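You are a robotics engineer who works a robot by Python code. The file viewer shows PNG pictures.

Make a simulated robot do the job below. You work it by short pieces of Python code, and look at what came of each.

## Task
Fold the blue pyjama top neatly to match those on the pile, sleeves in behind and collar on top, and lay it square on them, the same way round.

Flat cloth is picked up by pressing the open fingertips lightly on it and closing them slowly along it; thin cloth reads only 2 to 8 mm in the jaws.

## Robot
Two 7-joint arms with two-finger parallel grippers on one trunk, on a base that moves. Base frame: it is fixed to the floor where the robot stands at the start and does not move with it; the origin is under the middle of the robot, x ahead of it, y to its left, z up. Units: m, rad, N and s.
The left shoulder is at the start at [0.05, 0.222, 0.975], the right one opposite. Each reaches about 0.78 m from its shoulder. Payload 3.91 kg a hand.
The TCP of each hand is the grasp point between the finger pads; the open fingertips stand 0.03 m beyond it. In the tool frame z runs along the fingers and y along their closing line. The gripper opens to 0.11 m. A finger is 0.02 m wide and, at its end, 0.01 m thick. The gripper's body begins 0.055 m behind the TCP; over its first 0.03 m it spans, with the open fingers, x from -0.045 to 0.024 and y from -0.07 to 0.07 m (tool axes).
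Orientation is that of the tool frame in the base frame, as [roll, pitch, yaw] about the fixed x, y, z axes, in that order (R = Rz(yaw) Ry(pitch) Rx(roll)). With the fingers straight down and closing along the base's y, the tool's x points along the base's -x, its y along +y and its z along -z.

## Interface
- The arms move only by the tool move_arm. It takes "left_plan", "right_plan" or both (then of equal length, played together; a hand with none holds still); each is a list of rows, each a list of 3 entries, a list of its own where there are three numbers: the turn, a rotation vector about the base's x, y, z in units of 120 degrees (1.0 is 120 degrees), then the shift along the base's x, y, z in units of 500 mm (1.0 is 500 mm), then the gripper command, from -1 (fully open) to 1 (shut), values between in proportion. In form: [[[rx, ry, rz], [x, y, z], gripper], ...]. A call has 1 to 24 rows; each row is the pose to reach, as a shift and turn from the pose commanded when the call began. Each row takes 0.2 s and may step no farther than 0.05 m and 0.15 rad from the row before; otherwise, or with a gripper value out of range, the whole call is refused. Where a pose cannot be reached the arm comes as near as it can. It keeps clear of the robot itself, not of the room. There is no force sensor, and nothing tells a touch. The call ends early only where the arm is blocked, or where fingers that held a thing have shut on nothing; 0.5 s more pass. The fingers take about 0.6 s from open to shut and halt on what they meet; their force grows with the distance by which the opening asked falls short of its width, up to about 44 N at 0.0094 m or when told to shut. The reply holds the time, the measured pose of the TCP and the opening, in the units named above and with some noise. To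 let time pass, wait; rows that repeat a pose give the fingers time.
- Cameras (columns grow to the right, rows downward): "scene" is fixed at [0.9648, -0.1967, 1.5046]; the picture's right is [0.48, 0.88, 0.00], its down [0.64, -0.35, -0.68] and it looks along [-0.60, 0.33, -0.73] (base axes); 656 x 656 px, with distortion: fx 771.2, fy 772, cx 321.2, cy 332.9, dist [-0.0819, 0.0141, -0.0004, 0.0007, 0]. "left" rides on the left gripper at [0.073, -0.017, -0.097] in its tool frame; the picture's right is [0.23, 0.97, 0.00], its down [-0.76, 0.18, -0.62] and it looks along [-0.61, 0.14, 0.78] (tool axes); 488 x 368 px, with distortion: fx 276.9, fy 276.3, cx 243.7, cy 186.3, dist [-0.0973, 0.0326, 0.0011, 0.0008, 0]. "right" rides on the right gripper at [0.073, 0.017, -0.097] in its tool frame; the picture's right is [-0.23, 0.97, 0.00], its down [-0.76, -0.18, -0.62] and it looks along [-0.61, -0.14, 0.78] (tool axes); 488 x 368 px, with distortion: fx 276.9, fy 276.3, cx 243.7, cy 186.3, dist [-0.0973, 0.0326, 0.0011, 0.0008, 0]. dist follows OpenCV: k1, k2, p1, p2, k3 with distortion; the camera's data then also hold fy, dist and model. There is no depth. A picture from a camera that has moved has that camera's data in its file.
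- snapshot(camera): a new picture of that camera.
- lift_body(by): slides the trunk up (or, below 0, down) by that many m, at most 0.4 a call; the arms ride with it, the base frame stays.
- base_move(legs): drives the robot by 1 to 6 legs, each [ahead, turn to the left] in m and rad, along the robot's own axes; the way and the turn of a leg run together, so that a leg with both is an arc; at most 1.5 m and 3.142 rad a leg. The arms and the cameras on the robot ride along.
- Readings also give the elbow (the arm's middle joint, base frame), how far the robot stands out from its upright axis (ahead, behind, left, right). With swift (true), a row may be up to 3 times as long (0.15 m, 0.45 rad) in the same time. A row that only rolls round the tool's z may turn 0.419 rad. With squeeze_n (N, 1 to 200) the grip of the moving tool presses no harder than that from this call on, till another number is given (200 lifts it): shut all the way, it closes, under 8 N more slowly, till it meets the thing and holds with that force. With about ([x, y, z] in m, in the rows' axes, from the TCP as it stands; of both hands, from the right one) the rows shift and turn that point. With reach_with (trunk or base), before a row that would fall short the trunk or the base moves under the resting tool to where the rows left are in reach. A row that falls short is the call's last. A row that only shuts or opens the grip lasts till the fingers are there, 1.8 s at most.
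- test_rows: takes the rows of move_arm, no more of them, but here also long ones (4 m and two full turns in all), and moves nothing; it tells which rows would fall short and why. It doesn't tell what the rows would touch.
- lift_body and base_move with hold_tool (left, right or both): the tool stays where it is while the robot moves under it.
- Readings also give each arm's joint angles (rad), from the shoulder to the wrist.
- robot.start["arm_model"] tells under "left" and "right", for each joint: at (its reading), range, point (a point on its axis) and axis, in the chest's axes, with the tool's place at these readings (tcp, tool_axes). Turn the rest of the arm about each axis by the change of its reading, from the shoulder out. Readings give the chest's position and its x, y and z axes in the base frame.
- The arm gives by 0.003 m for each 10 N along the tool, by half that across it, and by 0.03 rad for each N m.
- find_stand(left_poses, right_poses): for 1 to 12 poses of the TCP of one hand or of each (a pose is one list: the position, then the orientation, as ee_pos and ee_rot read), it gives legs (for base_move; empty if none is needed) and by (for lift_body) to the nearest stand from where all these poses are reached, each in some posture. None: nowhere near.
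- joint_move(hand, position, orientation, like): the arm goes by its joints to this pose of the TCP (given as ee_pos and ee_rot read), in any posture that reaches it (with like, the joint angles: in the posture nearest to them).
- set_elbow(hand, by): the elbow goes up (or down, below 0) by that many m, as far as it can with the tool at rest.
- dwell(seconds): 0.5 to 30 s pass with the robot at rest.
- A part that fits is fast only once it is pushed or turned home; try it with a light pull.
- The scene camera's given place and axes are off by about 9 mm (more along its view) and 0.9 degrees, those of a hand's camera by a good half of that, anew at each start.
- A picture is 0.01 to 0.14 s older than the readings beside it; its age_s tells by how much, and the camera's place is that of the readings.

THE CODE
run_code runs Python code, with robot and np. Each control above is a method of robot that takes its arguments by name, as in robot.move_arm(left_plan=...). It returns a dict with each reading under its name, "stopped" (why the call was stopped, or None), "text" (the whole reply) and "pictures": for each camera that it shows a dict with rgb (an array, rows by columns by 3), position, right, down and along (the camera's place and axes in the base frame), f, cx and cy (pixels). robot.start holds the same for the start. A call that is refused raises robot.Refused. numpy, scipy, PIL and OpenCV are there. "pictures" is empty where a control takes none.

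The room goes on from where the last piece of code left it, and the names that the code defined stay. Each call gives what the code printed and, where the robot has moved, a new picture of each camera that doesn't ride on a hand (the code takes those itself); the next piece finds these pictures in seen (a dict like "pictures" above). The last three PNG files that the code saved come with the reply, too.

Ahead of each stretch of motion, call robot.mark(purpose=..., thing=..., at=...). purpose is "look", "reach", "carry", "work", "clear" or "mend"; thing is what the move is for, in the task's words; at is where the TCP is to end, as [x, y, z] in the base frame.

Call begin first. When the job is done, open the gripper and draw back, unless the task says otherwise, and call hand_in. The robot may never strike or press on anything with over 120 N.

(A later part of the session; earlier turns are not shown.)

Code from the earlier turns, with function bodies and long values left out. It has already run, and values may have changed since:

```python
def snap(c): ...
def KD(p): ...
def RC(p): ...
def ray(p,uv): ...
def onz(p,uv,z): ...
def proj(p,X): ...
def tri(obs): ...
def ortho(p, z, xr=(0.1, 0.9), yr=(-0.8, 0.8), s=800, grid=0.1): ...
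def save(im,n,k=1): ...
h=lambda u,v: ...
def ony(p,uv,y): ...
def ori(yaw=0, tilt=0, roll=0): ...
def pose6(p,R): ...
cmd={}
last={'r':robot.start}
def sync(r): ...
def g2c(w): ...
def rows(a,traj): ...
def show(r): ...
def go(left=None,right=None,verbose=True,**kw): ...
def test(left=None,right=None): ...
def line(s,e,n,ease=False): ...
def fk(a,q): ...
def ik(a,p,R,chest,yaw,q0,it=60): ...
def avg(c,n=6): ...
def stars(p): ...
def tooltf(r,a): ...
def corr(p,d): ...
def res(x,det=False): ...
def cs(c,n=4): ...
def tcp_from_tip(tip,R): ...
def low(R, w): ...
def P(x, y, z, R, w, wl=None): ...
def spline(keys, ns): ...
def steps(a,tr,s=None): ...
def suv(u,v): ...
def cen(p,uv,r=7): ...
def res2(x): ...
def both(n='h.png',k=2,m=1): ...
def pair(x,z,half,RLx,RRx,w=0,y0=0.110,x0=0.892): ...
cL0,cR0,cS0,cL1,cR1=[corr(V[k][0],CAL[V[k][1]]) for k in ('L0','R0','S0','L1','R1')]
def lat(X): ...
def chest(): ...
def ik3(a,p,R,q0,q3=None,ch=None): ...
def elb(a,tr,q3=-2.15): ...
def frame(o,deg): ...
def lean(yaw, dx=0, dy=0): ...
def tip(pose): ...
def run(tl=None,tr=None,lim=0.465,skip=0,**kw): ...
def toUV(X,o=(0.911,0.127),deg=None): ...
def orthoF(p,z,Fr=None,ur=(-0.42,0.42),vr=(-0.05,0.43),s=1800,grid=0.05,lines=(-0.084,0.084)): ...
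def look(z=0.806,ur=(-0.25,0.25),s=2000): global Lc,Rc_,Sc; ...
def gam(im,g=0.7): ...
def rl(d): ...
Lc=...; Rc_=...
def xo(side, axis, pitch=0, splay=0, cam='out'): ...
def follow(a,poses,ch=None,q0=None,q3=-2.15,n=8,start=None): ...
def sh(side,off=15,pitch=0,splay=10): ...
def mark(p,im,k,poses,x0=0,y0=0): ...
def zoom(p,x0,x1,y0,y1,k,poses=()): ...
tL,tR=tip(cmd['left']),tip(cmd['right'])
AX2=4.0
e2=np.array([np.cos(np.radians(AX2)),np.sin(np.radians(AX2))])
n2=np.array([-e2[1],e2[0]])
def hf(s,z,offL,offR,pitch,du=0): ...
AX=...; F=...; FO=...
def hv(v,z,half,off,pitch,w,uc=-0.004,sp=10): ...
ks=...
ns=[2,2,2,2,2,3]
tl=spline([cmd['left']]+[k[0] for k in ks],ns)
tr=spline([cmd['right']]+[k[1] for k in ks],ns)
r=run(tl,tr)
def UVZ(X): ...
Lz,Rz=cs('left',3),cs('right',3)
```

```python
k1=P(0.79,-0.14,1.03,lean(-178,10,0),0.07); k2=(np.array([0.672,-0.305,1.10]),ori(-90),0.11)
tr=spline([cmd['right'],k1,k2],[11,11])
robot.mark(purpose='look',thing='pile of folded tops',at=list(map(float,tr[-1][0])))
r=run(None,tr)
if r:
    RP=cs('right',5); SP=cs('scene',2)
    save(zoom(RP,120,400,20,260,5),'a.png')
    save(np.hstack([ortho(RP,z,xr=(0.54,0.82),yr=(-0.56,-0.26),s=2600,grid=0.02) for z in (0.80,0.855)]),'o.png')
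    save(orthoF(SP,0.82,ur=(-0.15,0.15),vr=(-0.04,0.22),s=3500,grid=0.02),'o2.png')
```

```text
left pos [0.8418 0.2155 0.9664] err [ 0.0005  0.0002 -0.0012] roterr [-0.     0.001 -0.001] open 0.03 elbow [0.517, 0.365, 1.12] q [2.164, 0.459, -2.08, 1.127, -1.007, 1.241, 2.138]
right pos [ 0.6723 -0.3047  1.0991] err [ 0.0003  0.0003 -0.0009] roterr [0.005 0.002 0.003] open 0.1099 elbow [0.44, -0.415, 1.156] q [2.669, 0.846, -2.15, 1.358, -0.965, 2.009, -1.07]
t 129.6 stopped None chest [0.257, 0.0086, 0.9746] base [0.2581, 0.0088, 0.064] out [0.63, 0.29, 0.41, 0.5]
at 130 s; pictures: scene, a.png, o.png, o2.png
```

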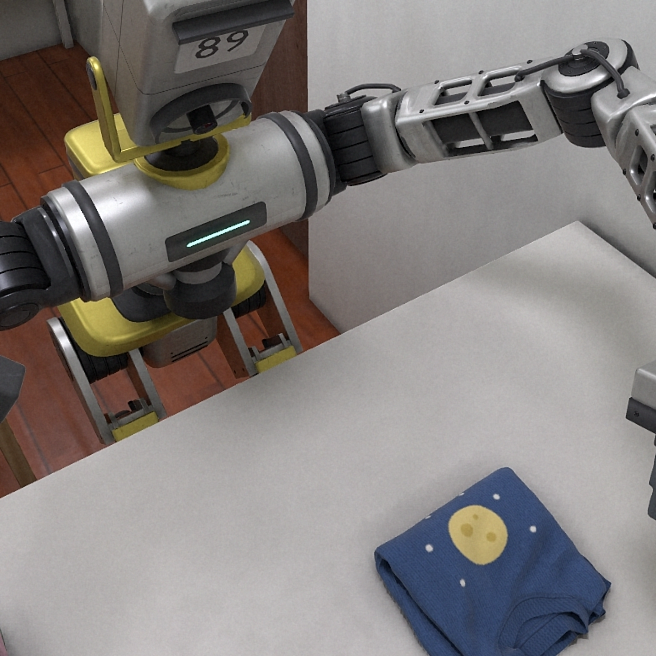

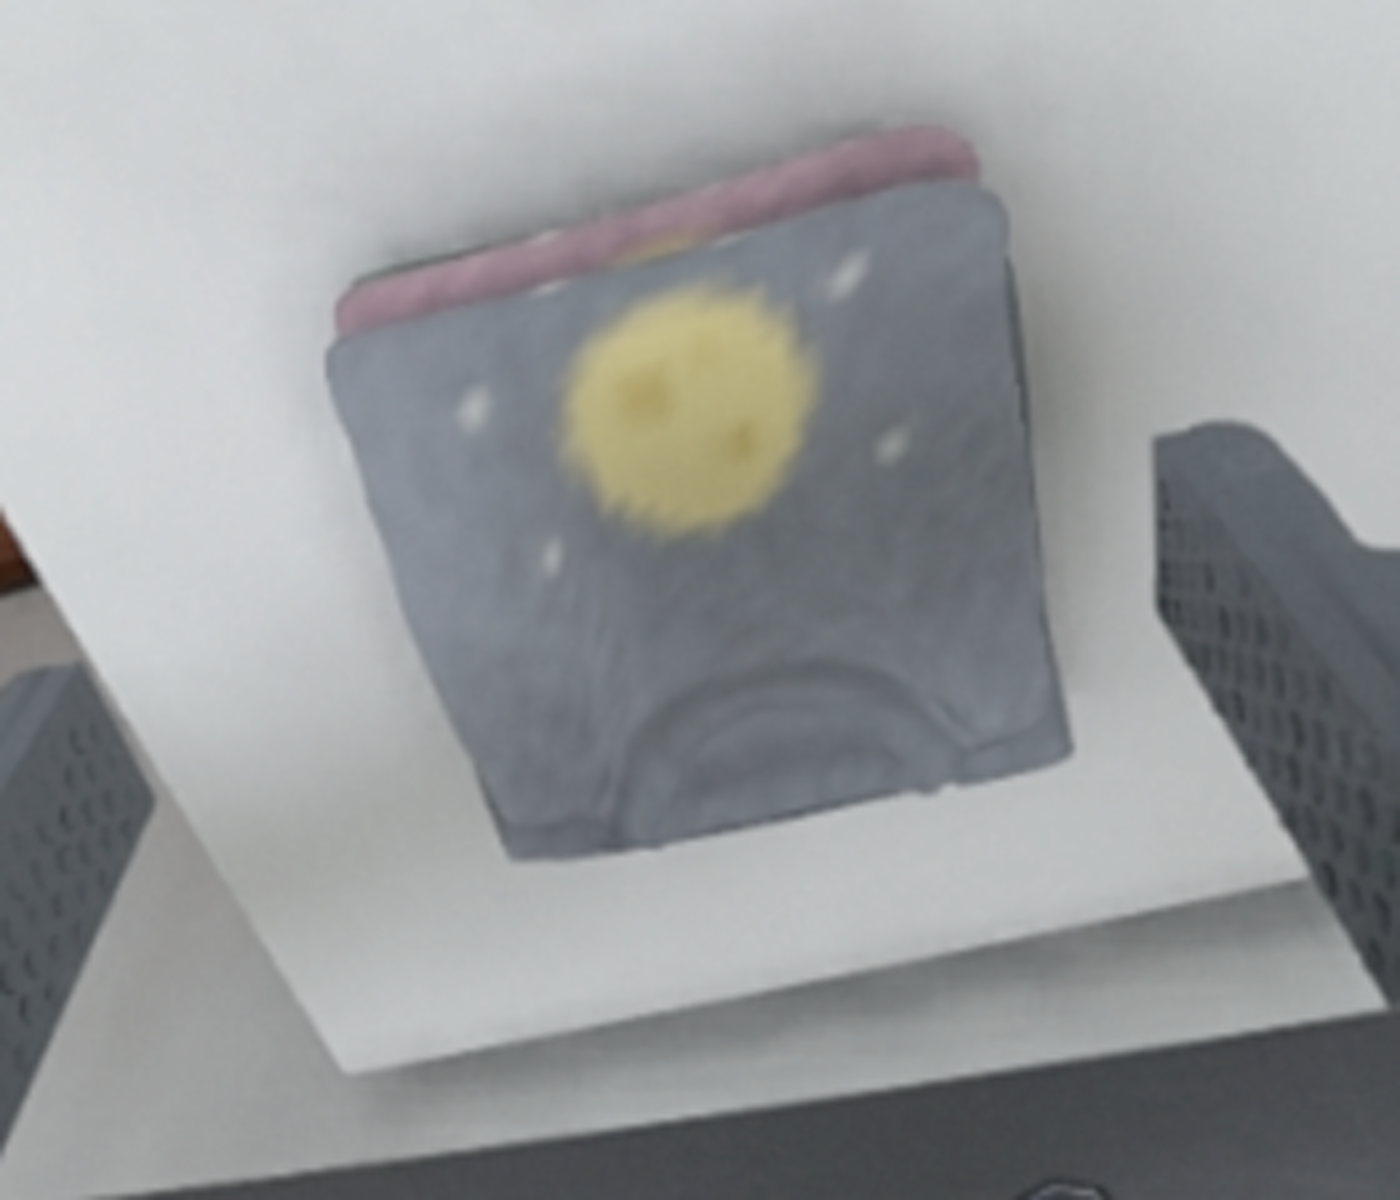

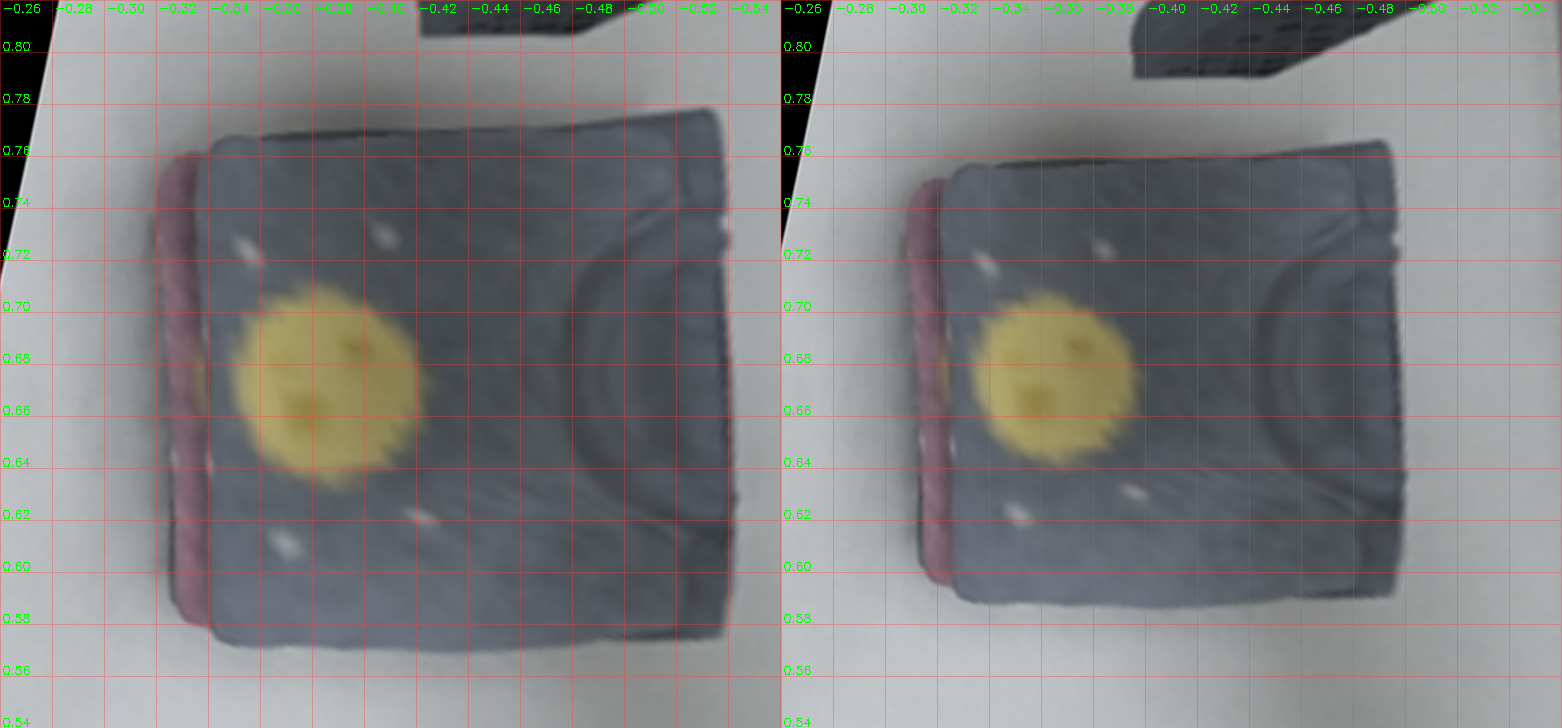

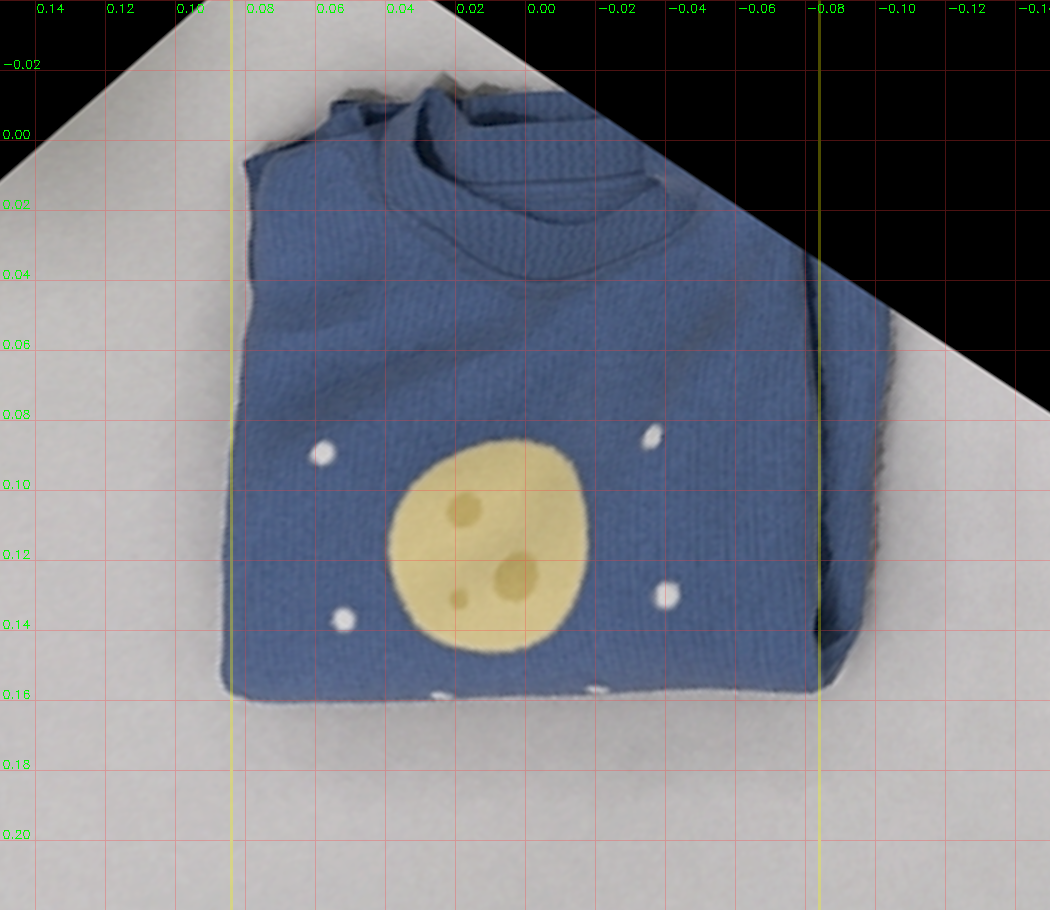

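```python
zp=lambda X,Y:(X/5-0.5+120,Y/5-0.5+20); z1=lambda X,Y:(X/6-0.5,Y/6-0.5+10); z0=lambda X,Y:(X/7-0.5+70,Y/7-0.5+160)
for nm,a,b in (('far collar corner',(1072,752),(115,938)),('star nl',(473,410),(222,368)),('star nu',(552,557),(87,440)),('star fl',(848,275),(478,724)),('star fu',(892,443),(346,765)),('big',(645,393),(297,550)),('mid',(741,440),(288,640)),('tip far',(950,785),(30,838)),('neck far',(975,750),(92,852))):
    print(nm,tri([(RP,zp(*a)),(cR1,z1(*b))]))
print('near collar corner',tri([(RP,zp(512,858)),(cR0,z0(36,352))]))
for z in (0.845,0.85,0.855): print(z,onz(RP,[zp(1072,752),zp(512,858),zp(328,360),zp(1005,210),zp(670,258),zp(800,815)],z)[:,:2].tolist())
```

```text
far collar corner (array([ 0.766 , -0.4927,  0.8529]), [array([-0.,  0.]), array([0., 0.])])
star nl (array([ 0.6254, -0.345 ,  0.8725]), [array([ 0.1, -0.2]), array([-0.2, -0.1])])
star nu (array([ 0.6336, -0.3882,  0.8703]), [array([ 0.1, -0.2]), array([-0.3, -0.1])])
star fl (array([ 0.7174, -0.3345,  0.8685]), [array([-0.1,  0.1]), array([0. , 0.1])])
star fu (array([ 0.7229, -0.379 ,  0.8646]), [array([ 0., -0.]), array([-0.1,  0. ])])
big (array([ 0.6661, -0.3499,  0.8747]), [array([-0.2,  0.3]), array([0.3, 0.2])])
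mid (array([ 0.6863, -0.367 ,  0.8728]), [array([-0.1,  0.1]), array([0.1, 0.1])])
tip far (array([ 0.7298, -0.4947,  0.8543]), [array([ 0.6, -0.7]), array([-1. , -0.3])])
neck far (array([ 0.7398, -0.4883,  0.847 ]), [array([ 0.9, -1.1]), array([-1.5, -0.5])])
near collar corner (array([ 0.5912, -0.4953,  0.8531]), [array([-0., -0.]), array([-0.,  0.])])
0.845 [[0.7678298162323847, -0.49859158174597495], [0.5887998527258771, -0.5015717338513889], [0.5871583285986398, -0.33311955777027397], [0.7585501708720418, -0.3340700218757594], [0.6775490525250437, -0.32811613941840906], [0.6824438961612783, -0.5045300783344209]]
0.85 [[0.7667208334662878, -0.49482120204400415], [0.5902582937040192, -0.4977586165365234], [0.5886403102620307, -0.331722170806734], [0.7575742651695248, -0.33265900454518665], [0.6777347635177478, -0.3267905052208717], [0.6825594114307086, -0.5006745361442965]]
0.855 [[0.7656118507001909, -0.49105082234203334], [0.5917167346821611, -0.493945499221658], [0.5901222919254214, -0.3303247838431941], [0.7565983594670077, -0.33124798721461385], [0.6779204745104519, -0.32546487102333443], [0.6826749267001391, -0.49681899395417206]]
at 130 s; pictures: none, as the robot has not moved
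```

```python
def xr(axis,pitch): return xo('right',axis,pitch,0,'in')
for dz in (0,0.10,0.16):
    print('trunk',dz)
    ch0=(np.array([0.257,0.0085,0.975]),0.066); ch=(np.array([0.257,0.0085,0.975+dz]),0.066)
    ps=[P(*F(0,0.14),0.804,xr(4,5),0.046),P(*F(0,0.125),0.804,xr(4,20),0.015)]
    q=follow('right',ps,ch0)
    follow('right',[P(*F(0,0.09),1.03,xr(4,15),0),P(0.68,-0.2,1.05,xr(-50,10),0),P(0.677,-0.47,1.03,xr(-89,15),0),P(0.677,-0.42,0.96,xr(-89,25),0),P(0.677,-0.36,0.885,xr(-89,35),0),P(0.677,-0.30,0.93,xr(-89,35),0)],ch,q,start=ps[-1])
```

```text
trunk 0
right [0.708 0.104 0.807] e 0.0 q [ 2.13 -0.11 -2.15  1.33 -0.91  1.15 -0.42] elbow [ 0.57 -0.14  1.12] -0.174
right [0.723 0.105 0.81 ] e 0.0 q [ 2.19 -0.1  -2.15  1.52 -1.21  1.01 -0.14] elbow [ 0.56 -0.15  1.14] -0.178
right [0.758 0.107 1.033] e 0.0 q [ 2.39 -0.25 -2.15  0.73 -0.69  1.57 -0.77] elbow [ 0.52 -0.11  1.18] -0.134
right [ 0.68  -0.2    1.052] e 0.0 q [ 2.68  0.63 -2.15  1.55 -0.92  1.8   0.08] elbow [ 0.45 -0.36  1.19] -0.385
right [ 0.677 -0.47   1.033] e 0.0 q [ 2.62  1.07 -2.15  1.3  -1.51  2.09  0.09] elbow [ 0.43 -0.46  1.11] -0.475
right [ 0.677 -0.42   0.964] e 0.0 q [ 2.51  1.12 -2.15  1.69 -1.57  2.02  0.42] elbow [ 0.43 -0.46  1.09] -0.483
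right [ 0.677 -0.36   0.891] e 0.0 q [ 2.3   1.   -2.15  1.93 -1.62  1.95  0.78] elbow [ 0.47 -0.44  1.08] -0.464
right [ 0.677 -0.3    0.936] e 0.0 q [ 2.4   0.79 -2.15  1.86 -1.41  1.97  0.87] elbow [ 0.49 -0.4   1.13] -0.422
trunk 0.1
right [0.708 0.104 0.807] e 0.0 q [ 2.13 -0.11 -2.15  1.33 -0.91  1.15 -0.42] elbow [ 0.57 -0.14  1.12] -0.174
right [0.723 0.105 0.81 ] e 0.0 q [ 2.19 -0.1  -2.15  1.52 -1.21  1.01 -0.14] elbow [ 0.56 -0.15  1.14] -0.178
right [0.758 0.107 1.033] e 0.0 q [ 2.32 -0.15 -2.15  1.09 -0.82  1.29 -0.59] elbow [ 0.54 -0.13  1.26] -0.162
right [ 0.68  -0.2    1.052] e 0.0 q [ 2.54  0.76 -2.15  1.83 -1.07  1.61  0.24] elbow [ 0.47 -0.39  1.26] -0.416
right [ 0.677 -0.47   1.033] e 0.0 q [ 2.49  1.27 -2.15  1.57 -1.59  1.95  0.22] elbow [ 0.41 -0.48  1.15] -0.502
right [ 0.677 -0.42   0.964] e 0.0 q [ 2.3   1.24 -2.15  1.86 -1.69  1.87  0.54] elbow [ 0.43 -0.48  1.14] -0.498
right [ 0.677 -0.36   0.891] e 0.0 q [ 2.03  1.03 -2.15  1.98 -1.79  1.81  0.91] elbow [ 0.49 -0.45  1.14] -0.47
right [ 0.677 -0.3    0.936] e 0.0 q [ 2.15  0.84 -2.15  1.97 -1.57  1.85  1.03] elbow [ 0.52 -0.41  1.18] -0.433
trunk 0.16
right [0.708 0.104 0.807] e 0.0 q [ 2.13 -0.11 -2.15  1.33 -0.91  1.15 -0.42] elbow [ 0.57 -0.14  1.12] -0.174
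right [0.723 0.105 0.81 ] e 0.0 q [ 2.19 -0.1  -2.15  1.52 -1.21  1.01 -0.14] elbow [ 0.56 -0.15  1.14] -0.178
right [0.758 0.107 1.033] e 0.0 q [ 2.22 -0.13 -2.15  1.21 -0.94  1.18 -0.48] elbow [ 0.56 -0.14  1.3 ] -0.169
right [ 0.68  -0.2    1.052] e 0.0 q [ 2.41  0.81 -2.15  1.95 -1.2   1.52  0.32] elbow [ 0.49 -0.4   1.29] -0.428
right [ 0.677 -0.47   1.033] e 0.0 q [ 2.38  1.35 -2.15  1.67 -1.65  1.84  0.27] elbow [ 0.4  -0.49  1.19] -0.509
right [ 0.677 -0.42   0.964] e 0.0 q [ 2.15  1.27 -2.15  1.9  -1.78  1.75  0.6 ] elbow [ 0.43 -0.48  1.18] -0.502
right [ 0.677 -0.36   0.891] e 0.0 q [ 1.86  1.02 -2.15  1.96 -1.9   1.71  0.98] elbow [ 0.5  -0.44  1.17] -0.467
right [ 0.677 -0.3    0.936] e 0.0 q [ 1.98  0.84 -2.15  1.98 -1.69  1.77  1.1 ] elbow [ 0.53 -0.41  1.21] -0.434
at 130 s; pictures: none, as the robot has not moved
```

```python
robot.mark(purpose='reach',thing='folded blue pyjama top',at=[0.705,0.104,0.93])
r=robot.lift_body(by=0.12); last['r']=r; sync(r); show(r)
pre=P(*F(-0.002,0.142),0.895,xr(AX,5),0.048)
k1=P(0.69,-0.08,1.03,ori(-88,0,2),0.07)
tr=spline([cmd['right'],k1,pre],[7,7])
l1=P(0.76,0.31,1.07,lean(272,3,-22),0.11)
tl=line(cmd['left'],l1,9,True); tl=tl+[l1]*5
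if not r['stopped']:
    r=run(tl,tr)
    if r:
        Lc,Rc_=both(); Sc=cs('scene',1)
```

```text
left pos [0.8417 0.2151 1.0855] err [0. 0. 0.] roterr [0. 0. 0.] open 0.03 elbow [0.517, 0.364, 1.242] q [2.173, 0.454, -2.101, 1.131, -0.99, 1.229, 2.133]
right pos [ 0.6727 -0.3048  1.2179] err [0. 0. 0.] roterr [0. 0. 0.] open 0.1099 elbow [0.441, -0.415, 1.275] q [2.663, 0.85, -2.145, 1.36, -0.969, 2.009, -1.061]
t 131.6 stopped None chest [0.257, 0.0086, 1.0948] base [0.2581, 0.0087, 0.064] out [0.63, 0.29, 0.41, 0.5]
left pos [0.7588 0.3212 1.1051] err [ 0.0003 -0.      0.0011] roterr [ 0.004 -0.002  0.   ] open 0.1099 elbow [0.47, 0.437, 1.222] q [2.199, 0.756, -2.046, 1.117, -0.805, 1.604, 1.868]
right pos [0.7027 0.1015 0.9285] err [-0.001  -0.0002  0.0007] roterr [-0.002 -0.003  0.003] open 0.047 elbow [0.586, -0.151, 1.219] q [2.04, -0.084, -2.112, 1.368, -1.037, 1.138, -0.353]
t 135.1 stopped None chest [0.2568, 0.0085, 1.0948] base [0.2581, 0.0087, 0.064] out [0.59, 0.29, 0.48, 0.29]
at 135 s; pictures: scene, h.png
```

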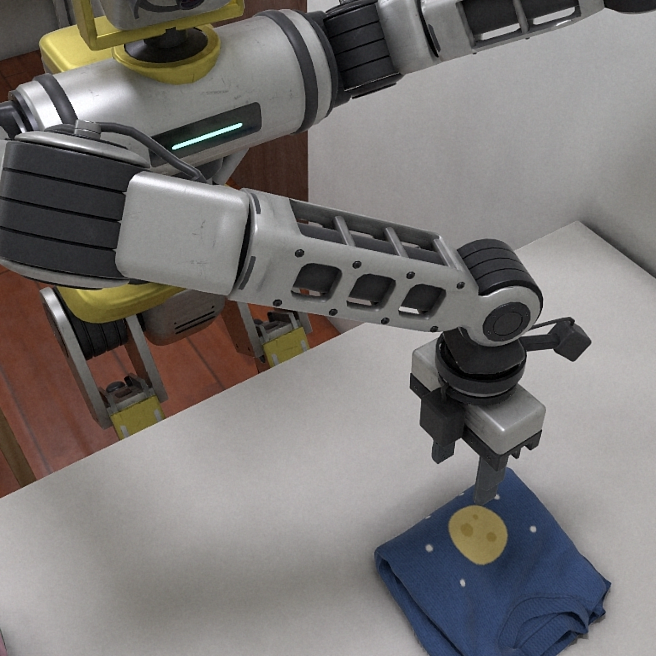

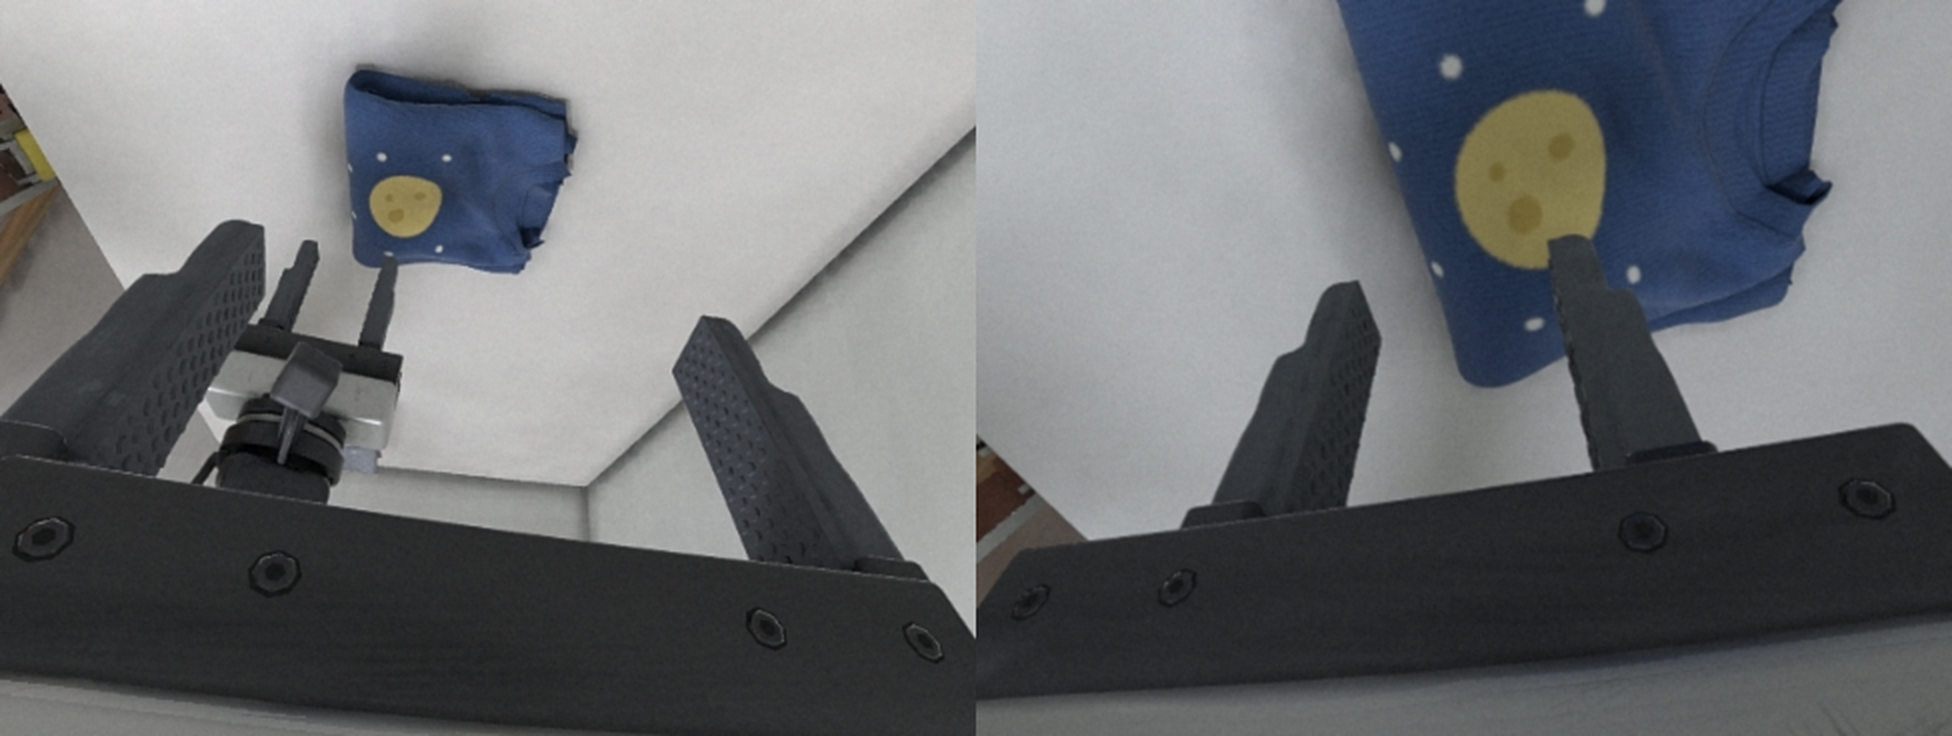

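```python
print(toUV(onz(Rc_,[h(1340-976,5),h(1390-976,160),h(1432-976,275),h(1458-976,365)],0.823),FO,AX))
print(toUV(onz(Lc,[h(345,100),h(350,180),h(353,250)],0.823),FO,AX))
def byfar(xy,z,R,w):
    # pose that puts the inner edge of the far (+axis) fingertip at xy,z
    d=R.apply([0,1,0])
    if d[:2]@cur_dir<0: d=-d
    return (np.array([xy[0],xy[1],z])-d*w/2-R.apply([0,0,0.03]),R,w)
cur_dir=e2
a=byfar(F(-0.002,0.120),0.85,xr(AX,5),0.048); d=byfar(F(-0.002,0.120),0.8065,xr(AX,5),0.048)
tr=spline([cmd['right'],a,d],[2,5])
robot.mark(purpose='reach',thing='fold of the folded blue pyjama top',at=list(map(float,tr[-1][0])))
r=run(None,tr)
if r: Lc,Rc_=both()
```

```text
[[ 0.0651  0.1595]
 [ 0.0153  0.1587]
 [-0.0328  0.1561]
 [-0.0794  0.1565]]
[[ 0.0719  0.1598]
 [ 0.0008  0.1578]
 [-0.082   0.1571]]
left pos [0.7577 0.3211 1.1056] err [-0.0008 -0.0001  0.0016] roterr [ 0.004 -0.002  0.   ] open 0.1099 elbow [0.469, 0.437, 1.223] q [2.199, 0.757, -2.046, 1.121, -0.805, 1.6, 1.869]
right pos [0.7019 0.1018 0.8397] err [0.0001 0.0002 0.0054] roterr [ 0.001 -0.014  0.001] open 0.047 elbow [0.602, -0.1389, 1.167] q [1.857, -0.122, -2.19, 1.354, -1.199, 1.005, -0.271]
t 136.7 stopped None chest [0.2562, 0.0085, 1.0957] base [0.2581, 0.0087, 0.064] out [0.59, 0.29, 0.48, 0.29]
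at 137 s; pictures: scene, h.png
```

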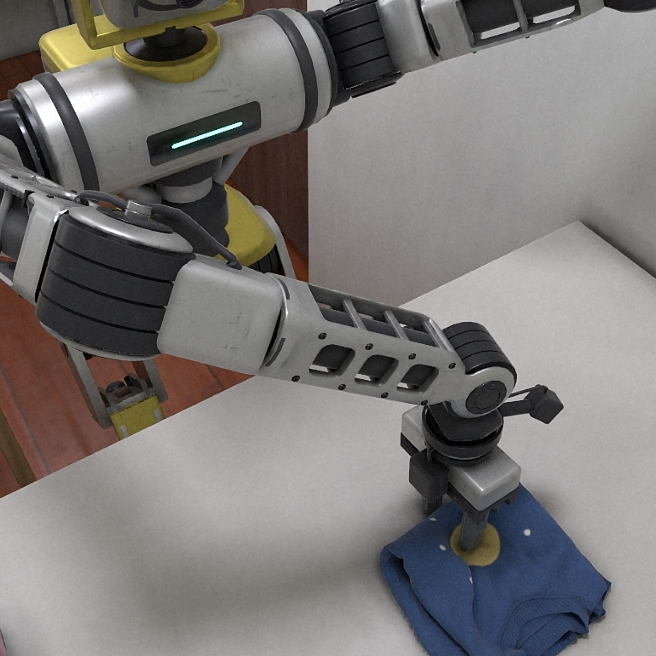

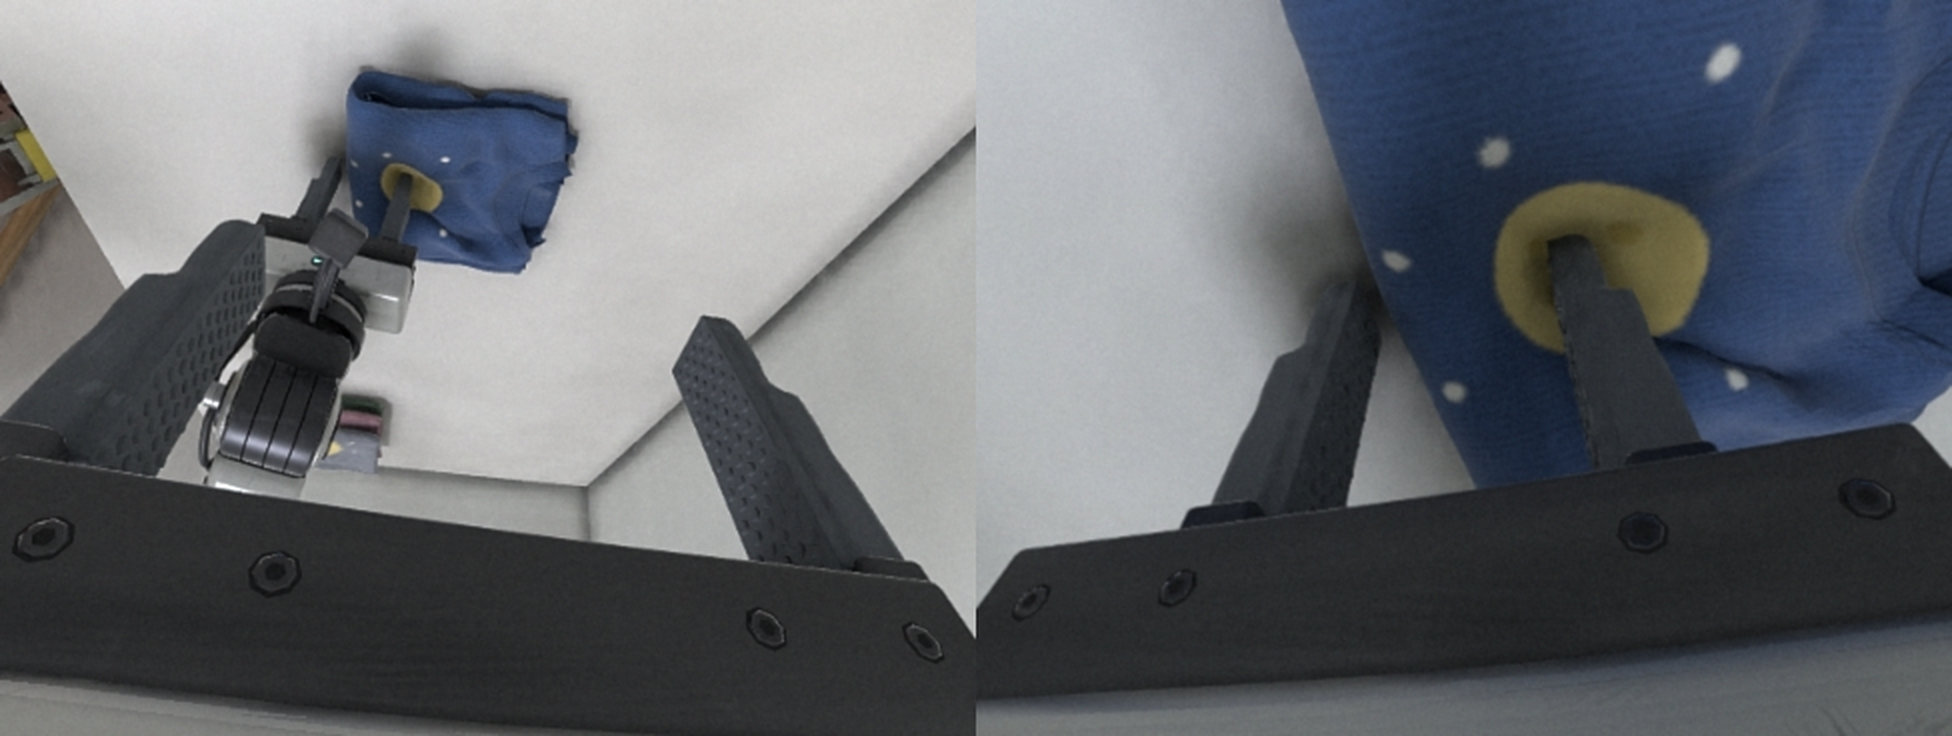

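```python
xy=F(-0.002,0.120)
ks=[byfar(xy,0.8095,xr(AX,10),0.046),byfar(xy,0.8095,xr(AX,14),0.03),byfar(xy,0.8095,xr(AX,21),0.015)]
tr=spline([cmd['right']]+ks,[2,3,3]); e=tr[-1]; tr+=[(e[0],e[1],0.0),(e[0],e[1],0.0)]
robot.mark(purpose='work',thing='pinch the fold of the folded blue pyjama top',at=list(map(float,tr[-1][0])))
r=run(None,tr)
if r: Lc,Rc_=both()
```

```text
left pos [0.7579 0.321  1.1058] err [-0.0006 -0.0002  0.0018] roterr [ 0.004 -0.002  0.   ] open 0.1099 elbow [0.469, 0.437, 1.222] q [2.201, 0.756, -2.046, 1.119, -0.805, 1.604, 1.869]
right pos [0.71   0.103  0.8394] err [-0.0005  0.0008  0.0046] roterr [-0.003 -0.009  0.001] open 0.0108 elbow [0.6, -0.14, 1.174] q [1.881, -0.12, -2.194, 1.524, -1.614, 0.955, 0.101]
t 140.1 stopped None chest [0.2563, 0.0084, 1.0949] base [0.2581, 0.0087, 0.064] out [0.59, 0.29, 0.48, 0.29]
at 140 s; pictures: scene, h.png
```

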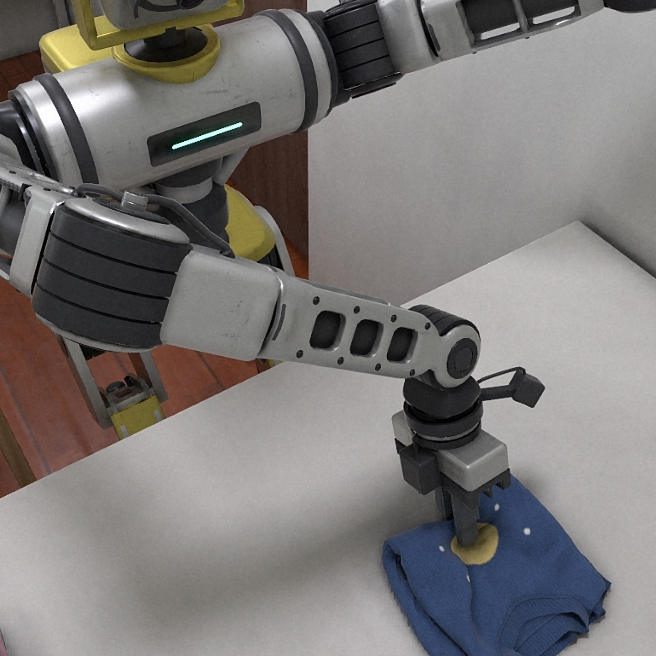

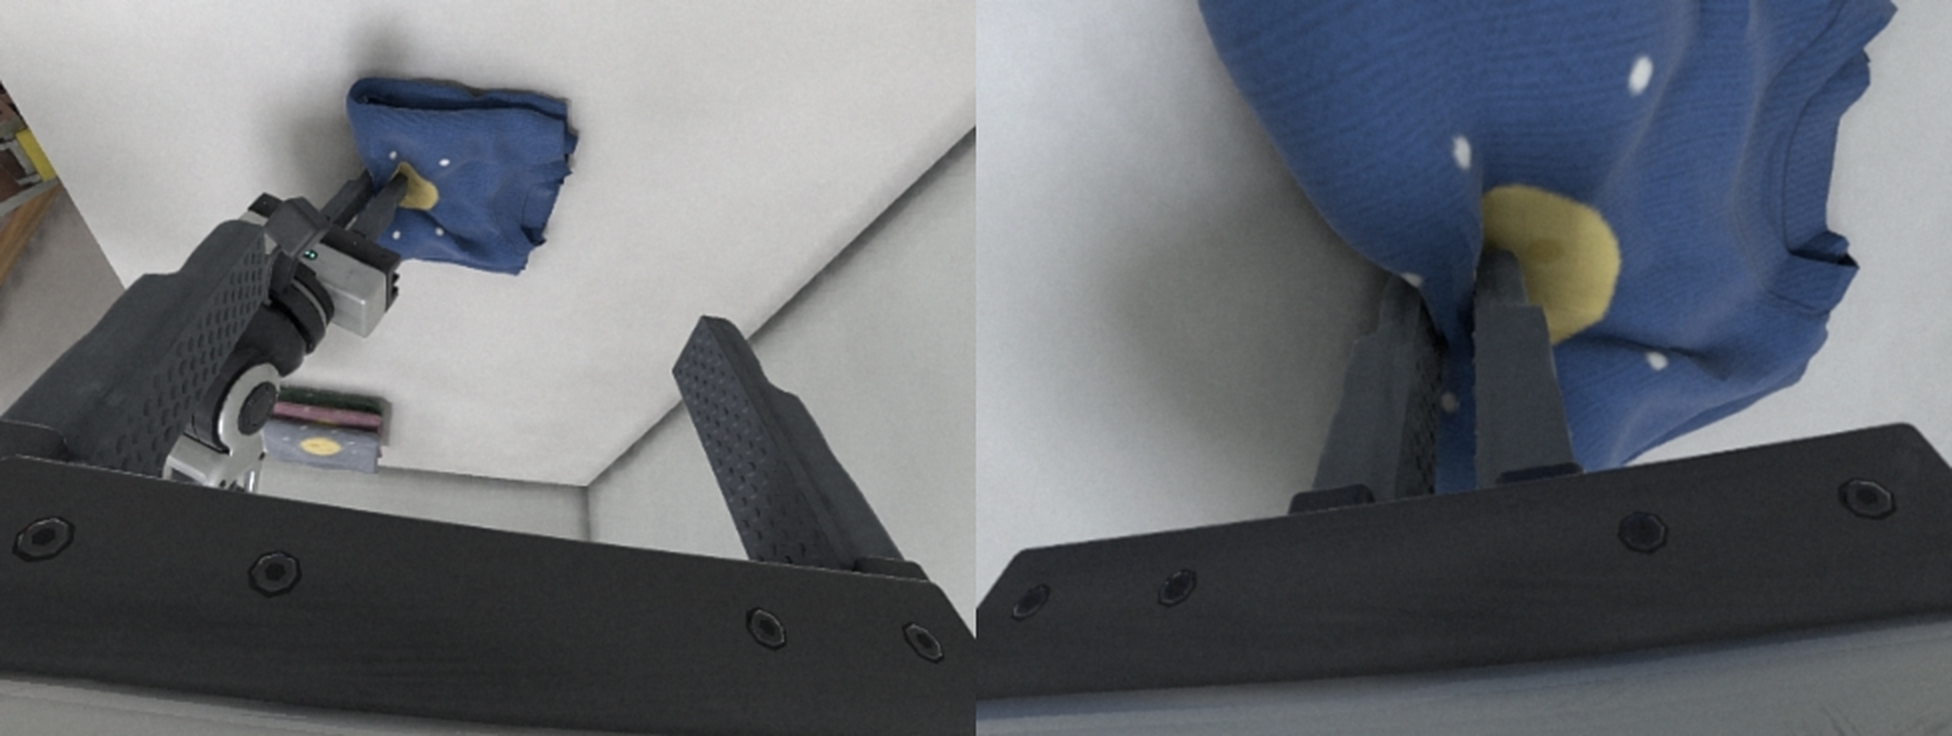

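```python
ks=[P(*F(-0.002,0.115),0.86,xr(AX,21),0),P(*F(-0.002,0.085),0.925,xr(AX,20),0),P(*F(-0.004,0.07),1.02,xr(AX,18),0)]
tr=spline([cmd['right']]+ks,[4,4,5])
robot.mark(purpose='carry',thing='folded blue pyjama top',at=list(map(float,tr[-1][0])))
r=run(None,tr)
if r: Lc,Rc_=both()
```

```text
left pos [0.7585 0.3212 1.1053] err [ 0.     -0.      0.0013] roterr [ 0.004 -0.002  0.   ] open 0.1099 elbow [0.469, 0.437, 1.222] q [2.201, 0.756, -2.046, 1.119, -0.805, 1.604, 1.869]
right pos [0.7684 0.1043 1.0527] err [-0.0006  0.      0.0011] roterr [-0.002 -0.007  0.   ] open 0.0106 elbow [0.578, -0.157, 1.237] q [2.094, -0.058, -1.881, 1.136, -1.246, 1.374, -0.445]
t 143.2 stopped None chest [0.257, 0.0086, 1.0948] base [0.2581, 0.0088, 0.064] out [0.59, 0.29, 0.48, 0.29]
at 144 s; pictures: scene, h.png
```

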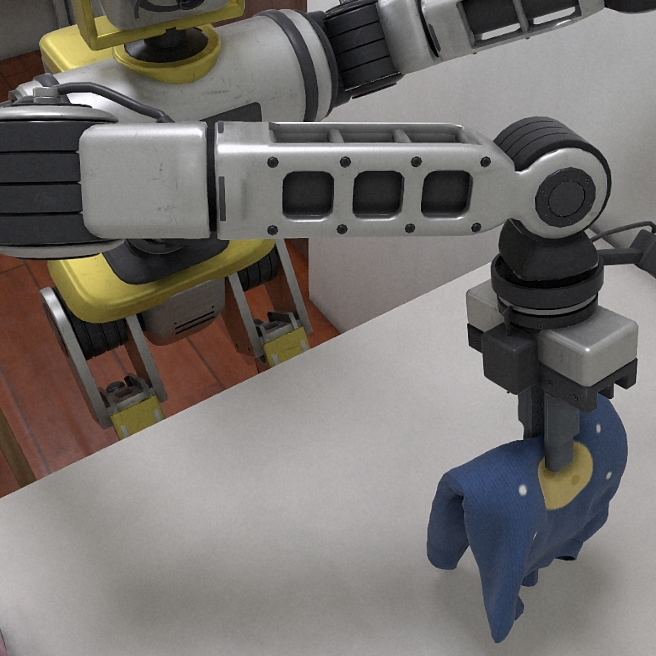

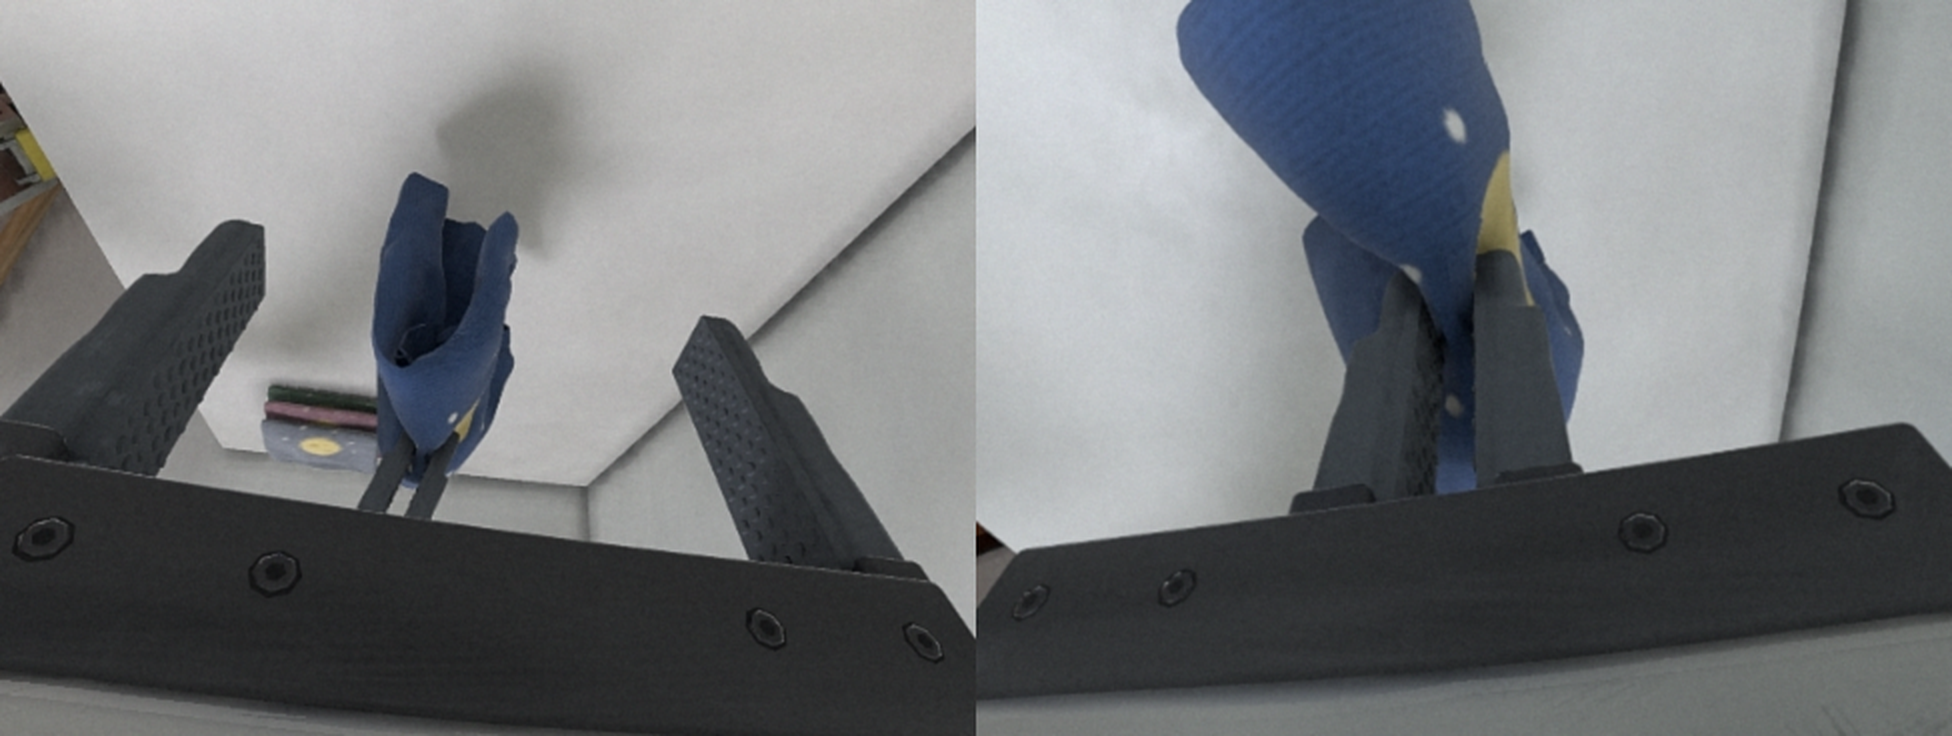

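```python
Sz=cs('scene',2); Lz=cs('left',2)
t=tip(cmd['right']); print('tip',UVZ(t))
def onu(p,uv,u):
    d=ray(p,[uv])[0]; o=np.array(p['position']); n=np.r_[n2,0]; return o+d*((u-(o[:2]-FO)@n2)/(d@n))
for nm,uv,u in (('hem L',h(412,174),0.075),('hem L2',h(447,188),0.05),('shoulder L',h(510,213),0.065),('fold L',h(400,365),0.075),('hem mid',h(470,222),0.0)):
    print(nm,UVZ(onu(Lz,uv,u)))
print('shoulder R',[ (UVZ(X),e) for X,e in [tri([(Sz,(498,642)),(Rc_,h(1530-976,233))])]])
print('hem R',[ (UVZ(X),e) for X,e in [tri([(Sz,(436,567)),(Rc_,h(1305-976,235))])]])
save(zoom(Sz,400,656,370,656,4),'a.png'); save(zoom(Lz,160,290,70,270,6),'b.png')
```

```text
tip [-0.004   0.07    1.0231]
hem L [0.075  0.1062 0.8896]
hem L2 [0.05   0.0829 0.8692]
shoulder L [0.065  0.0416 0.8989]
fold L [0.075  0.0961 1.0259]
hem mid [0.     0.0605 0.8475]
shoulder R [(array([-0.0672,  0.006 ,  0.8829]), [array([8.6, 3.6]), array([-4.7,  4.8])])]
hem R [(array([-0.0458,  0.1136,  0.8158]), [array([-1.6, -1.3]), array([ 1.2, -1. ])])]
at 146 s; pictures: a.png, b.png
```

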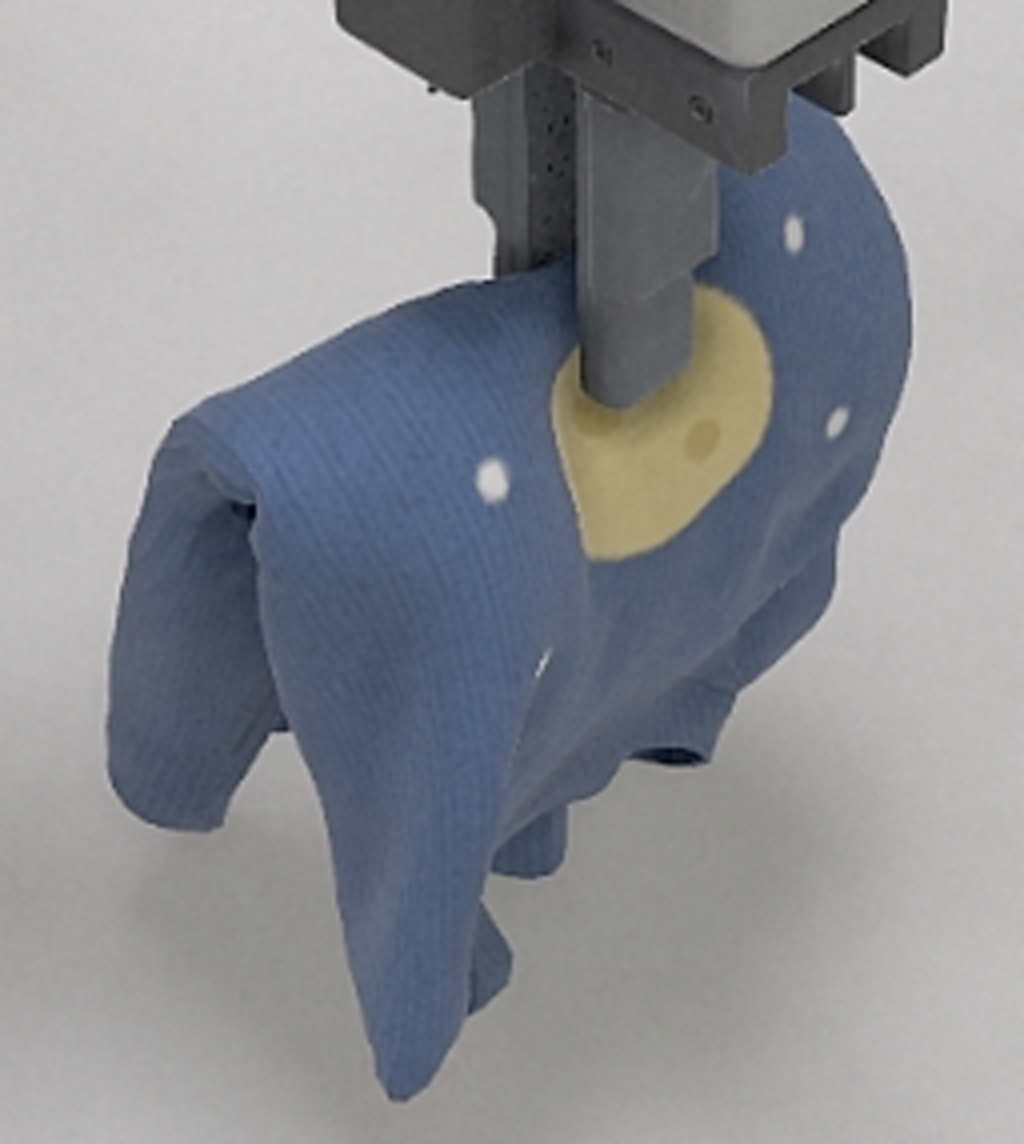

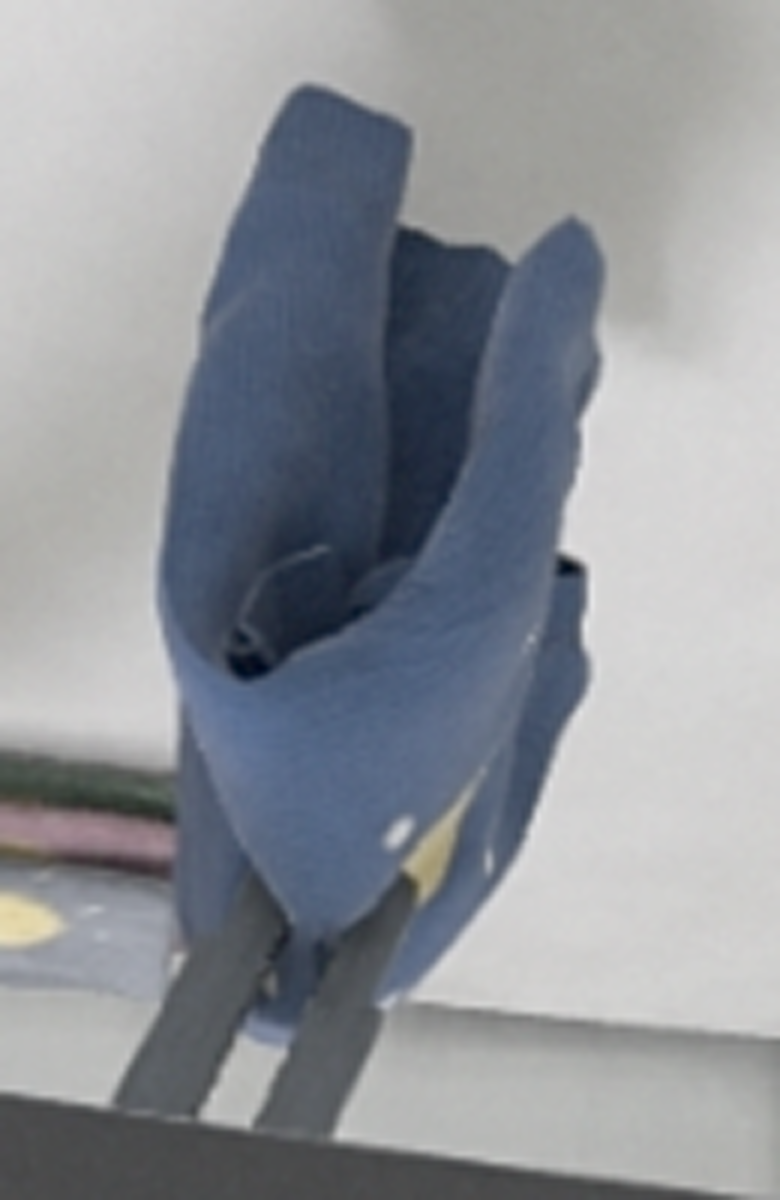

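```python
PA=-89.0
ks=[P(0.745,-0.05,1.055,xr(-20,16),0),P(0.695,-0.32,1.065,xr(-70,13),0),P(0.675,-0.50,1.055,xr(PA,13),0),P(0.674,-0.533,1.0,xr(PA,15),0)]
tr=spline([cmd['right']]+ks,[6,7,6,5])
print(elb('right',tr,-2.0))
robot.mark(purpose='carry',thing='folded blue pyjama top',at=[0.677,-0.345,0.92])
r=run(None,tr)
if r:
    Lc,Rc_=both(m=2)
    save(zoom(Lc,100,230,170,270,9),'a.png')
```

```text
[-0.197 -0.216 -0.236 -0.258 -0.281 -0.306 -0.331 -0.359 -0.387 -0.414
 -0.437 -0.455 -0.469 -0.481 -0.491 -0.497 -0.502 -0.504 -0.505 -0.506
 -0.508 -0.51  -0.511 -0.513]
left pos [0.7584 0.3212 1.1054] err [-0.0001 -0.      0.0014] roterr [ 0.004 -0.002  0.   ] open 0.1099 elbow [0.469, 0.437, 1.222] q [2.201, 0.756, -2.046, 1.119, -0.805, 1.604, 1.869]
right pos [ 0.6734 -0.5249  1.0325] err [-0.0005  0.0003  0.0009] roterr [-0.002  0.004  0.004] open 0.0103 elbow [0.394, -0.495, 1.145] q [2.503, 1.377, -2.265, 1.494, -1.7, 1.834, 0.052]
t 151.1 stopped None chest [0.2569, 0.0085, 1.0947] base [0.2581, 0.0087, 0.064] out [0.59, 0.29, 0.48, 0.6]
at 152 s; pictures: scene, h.png, a.png
```

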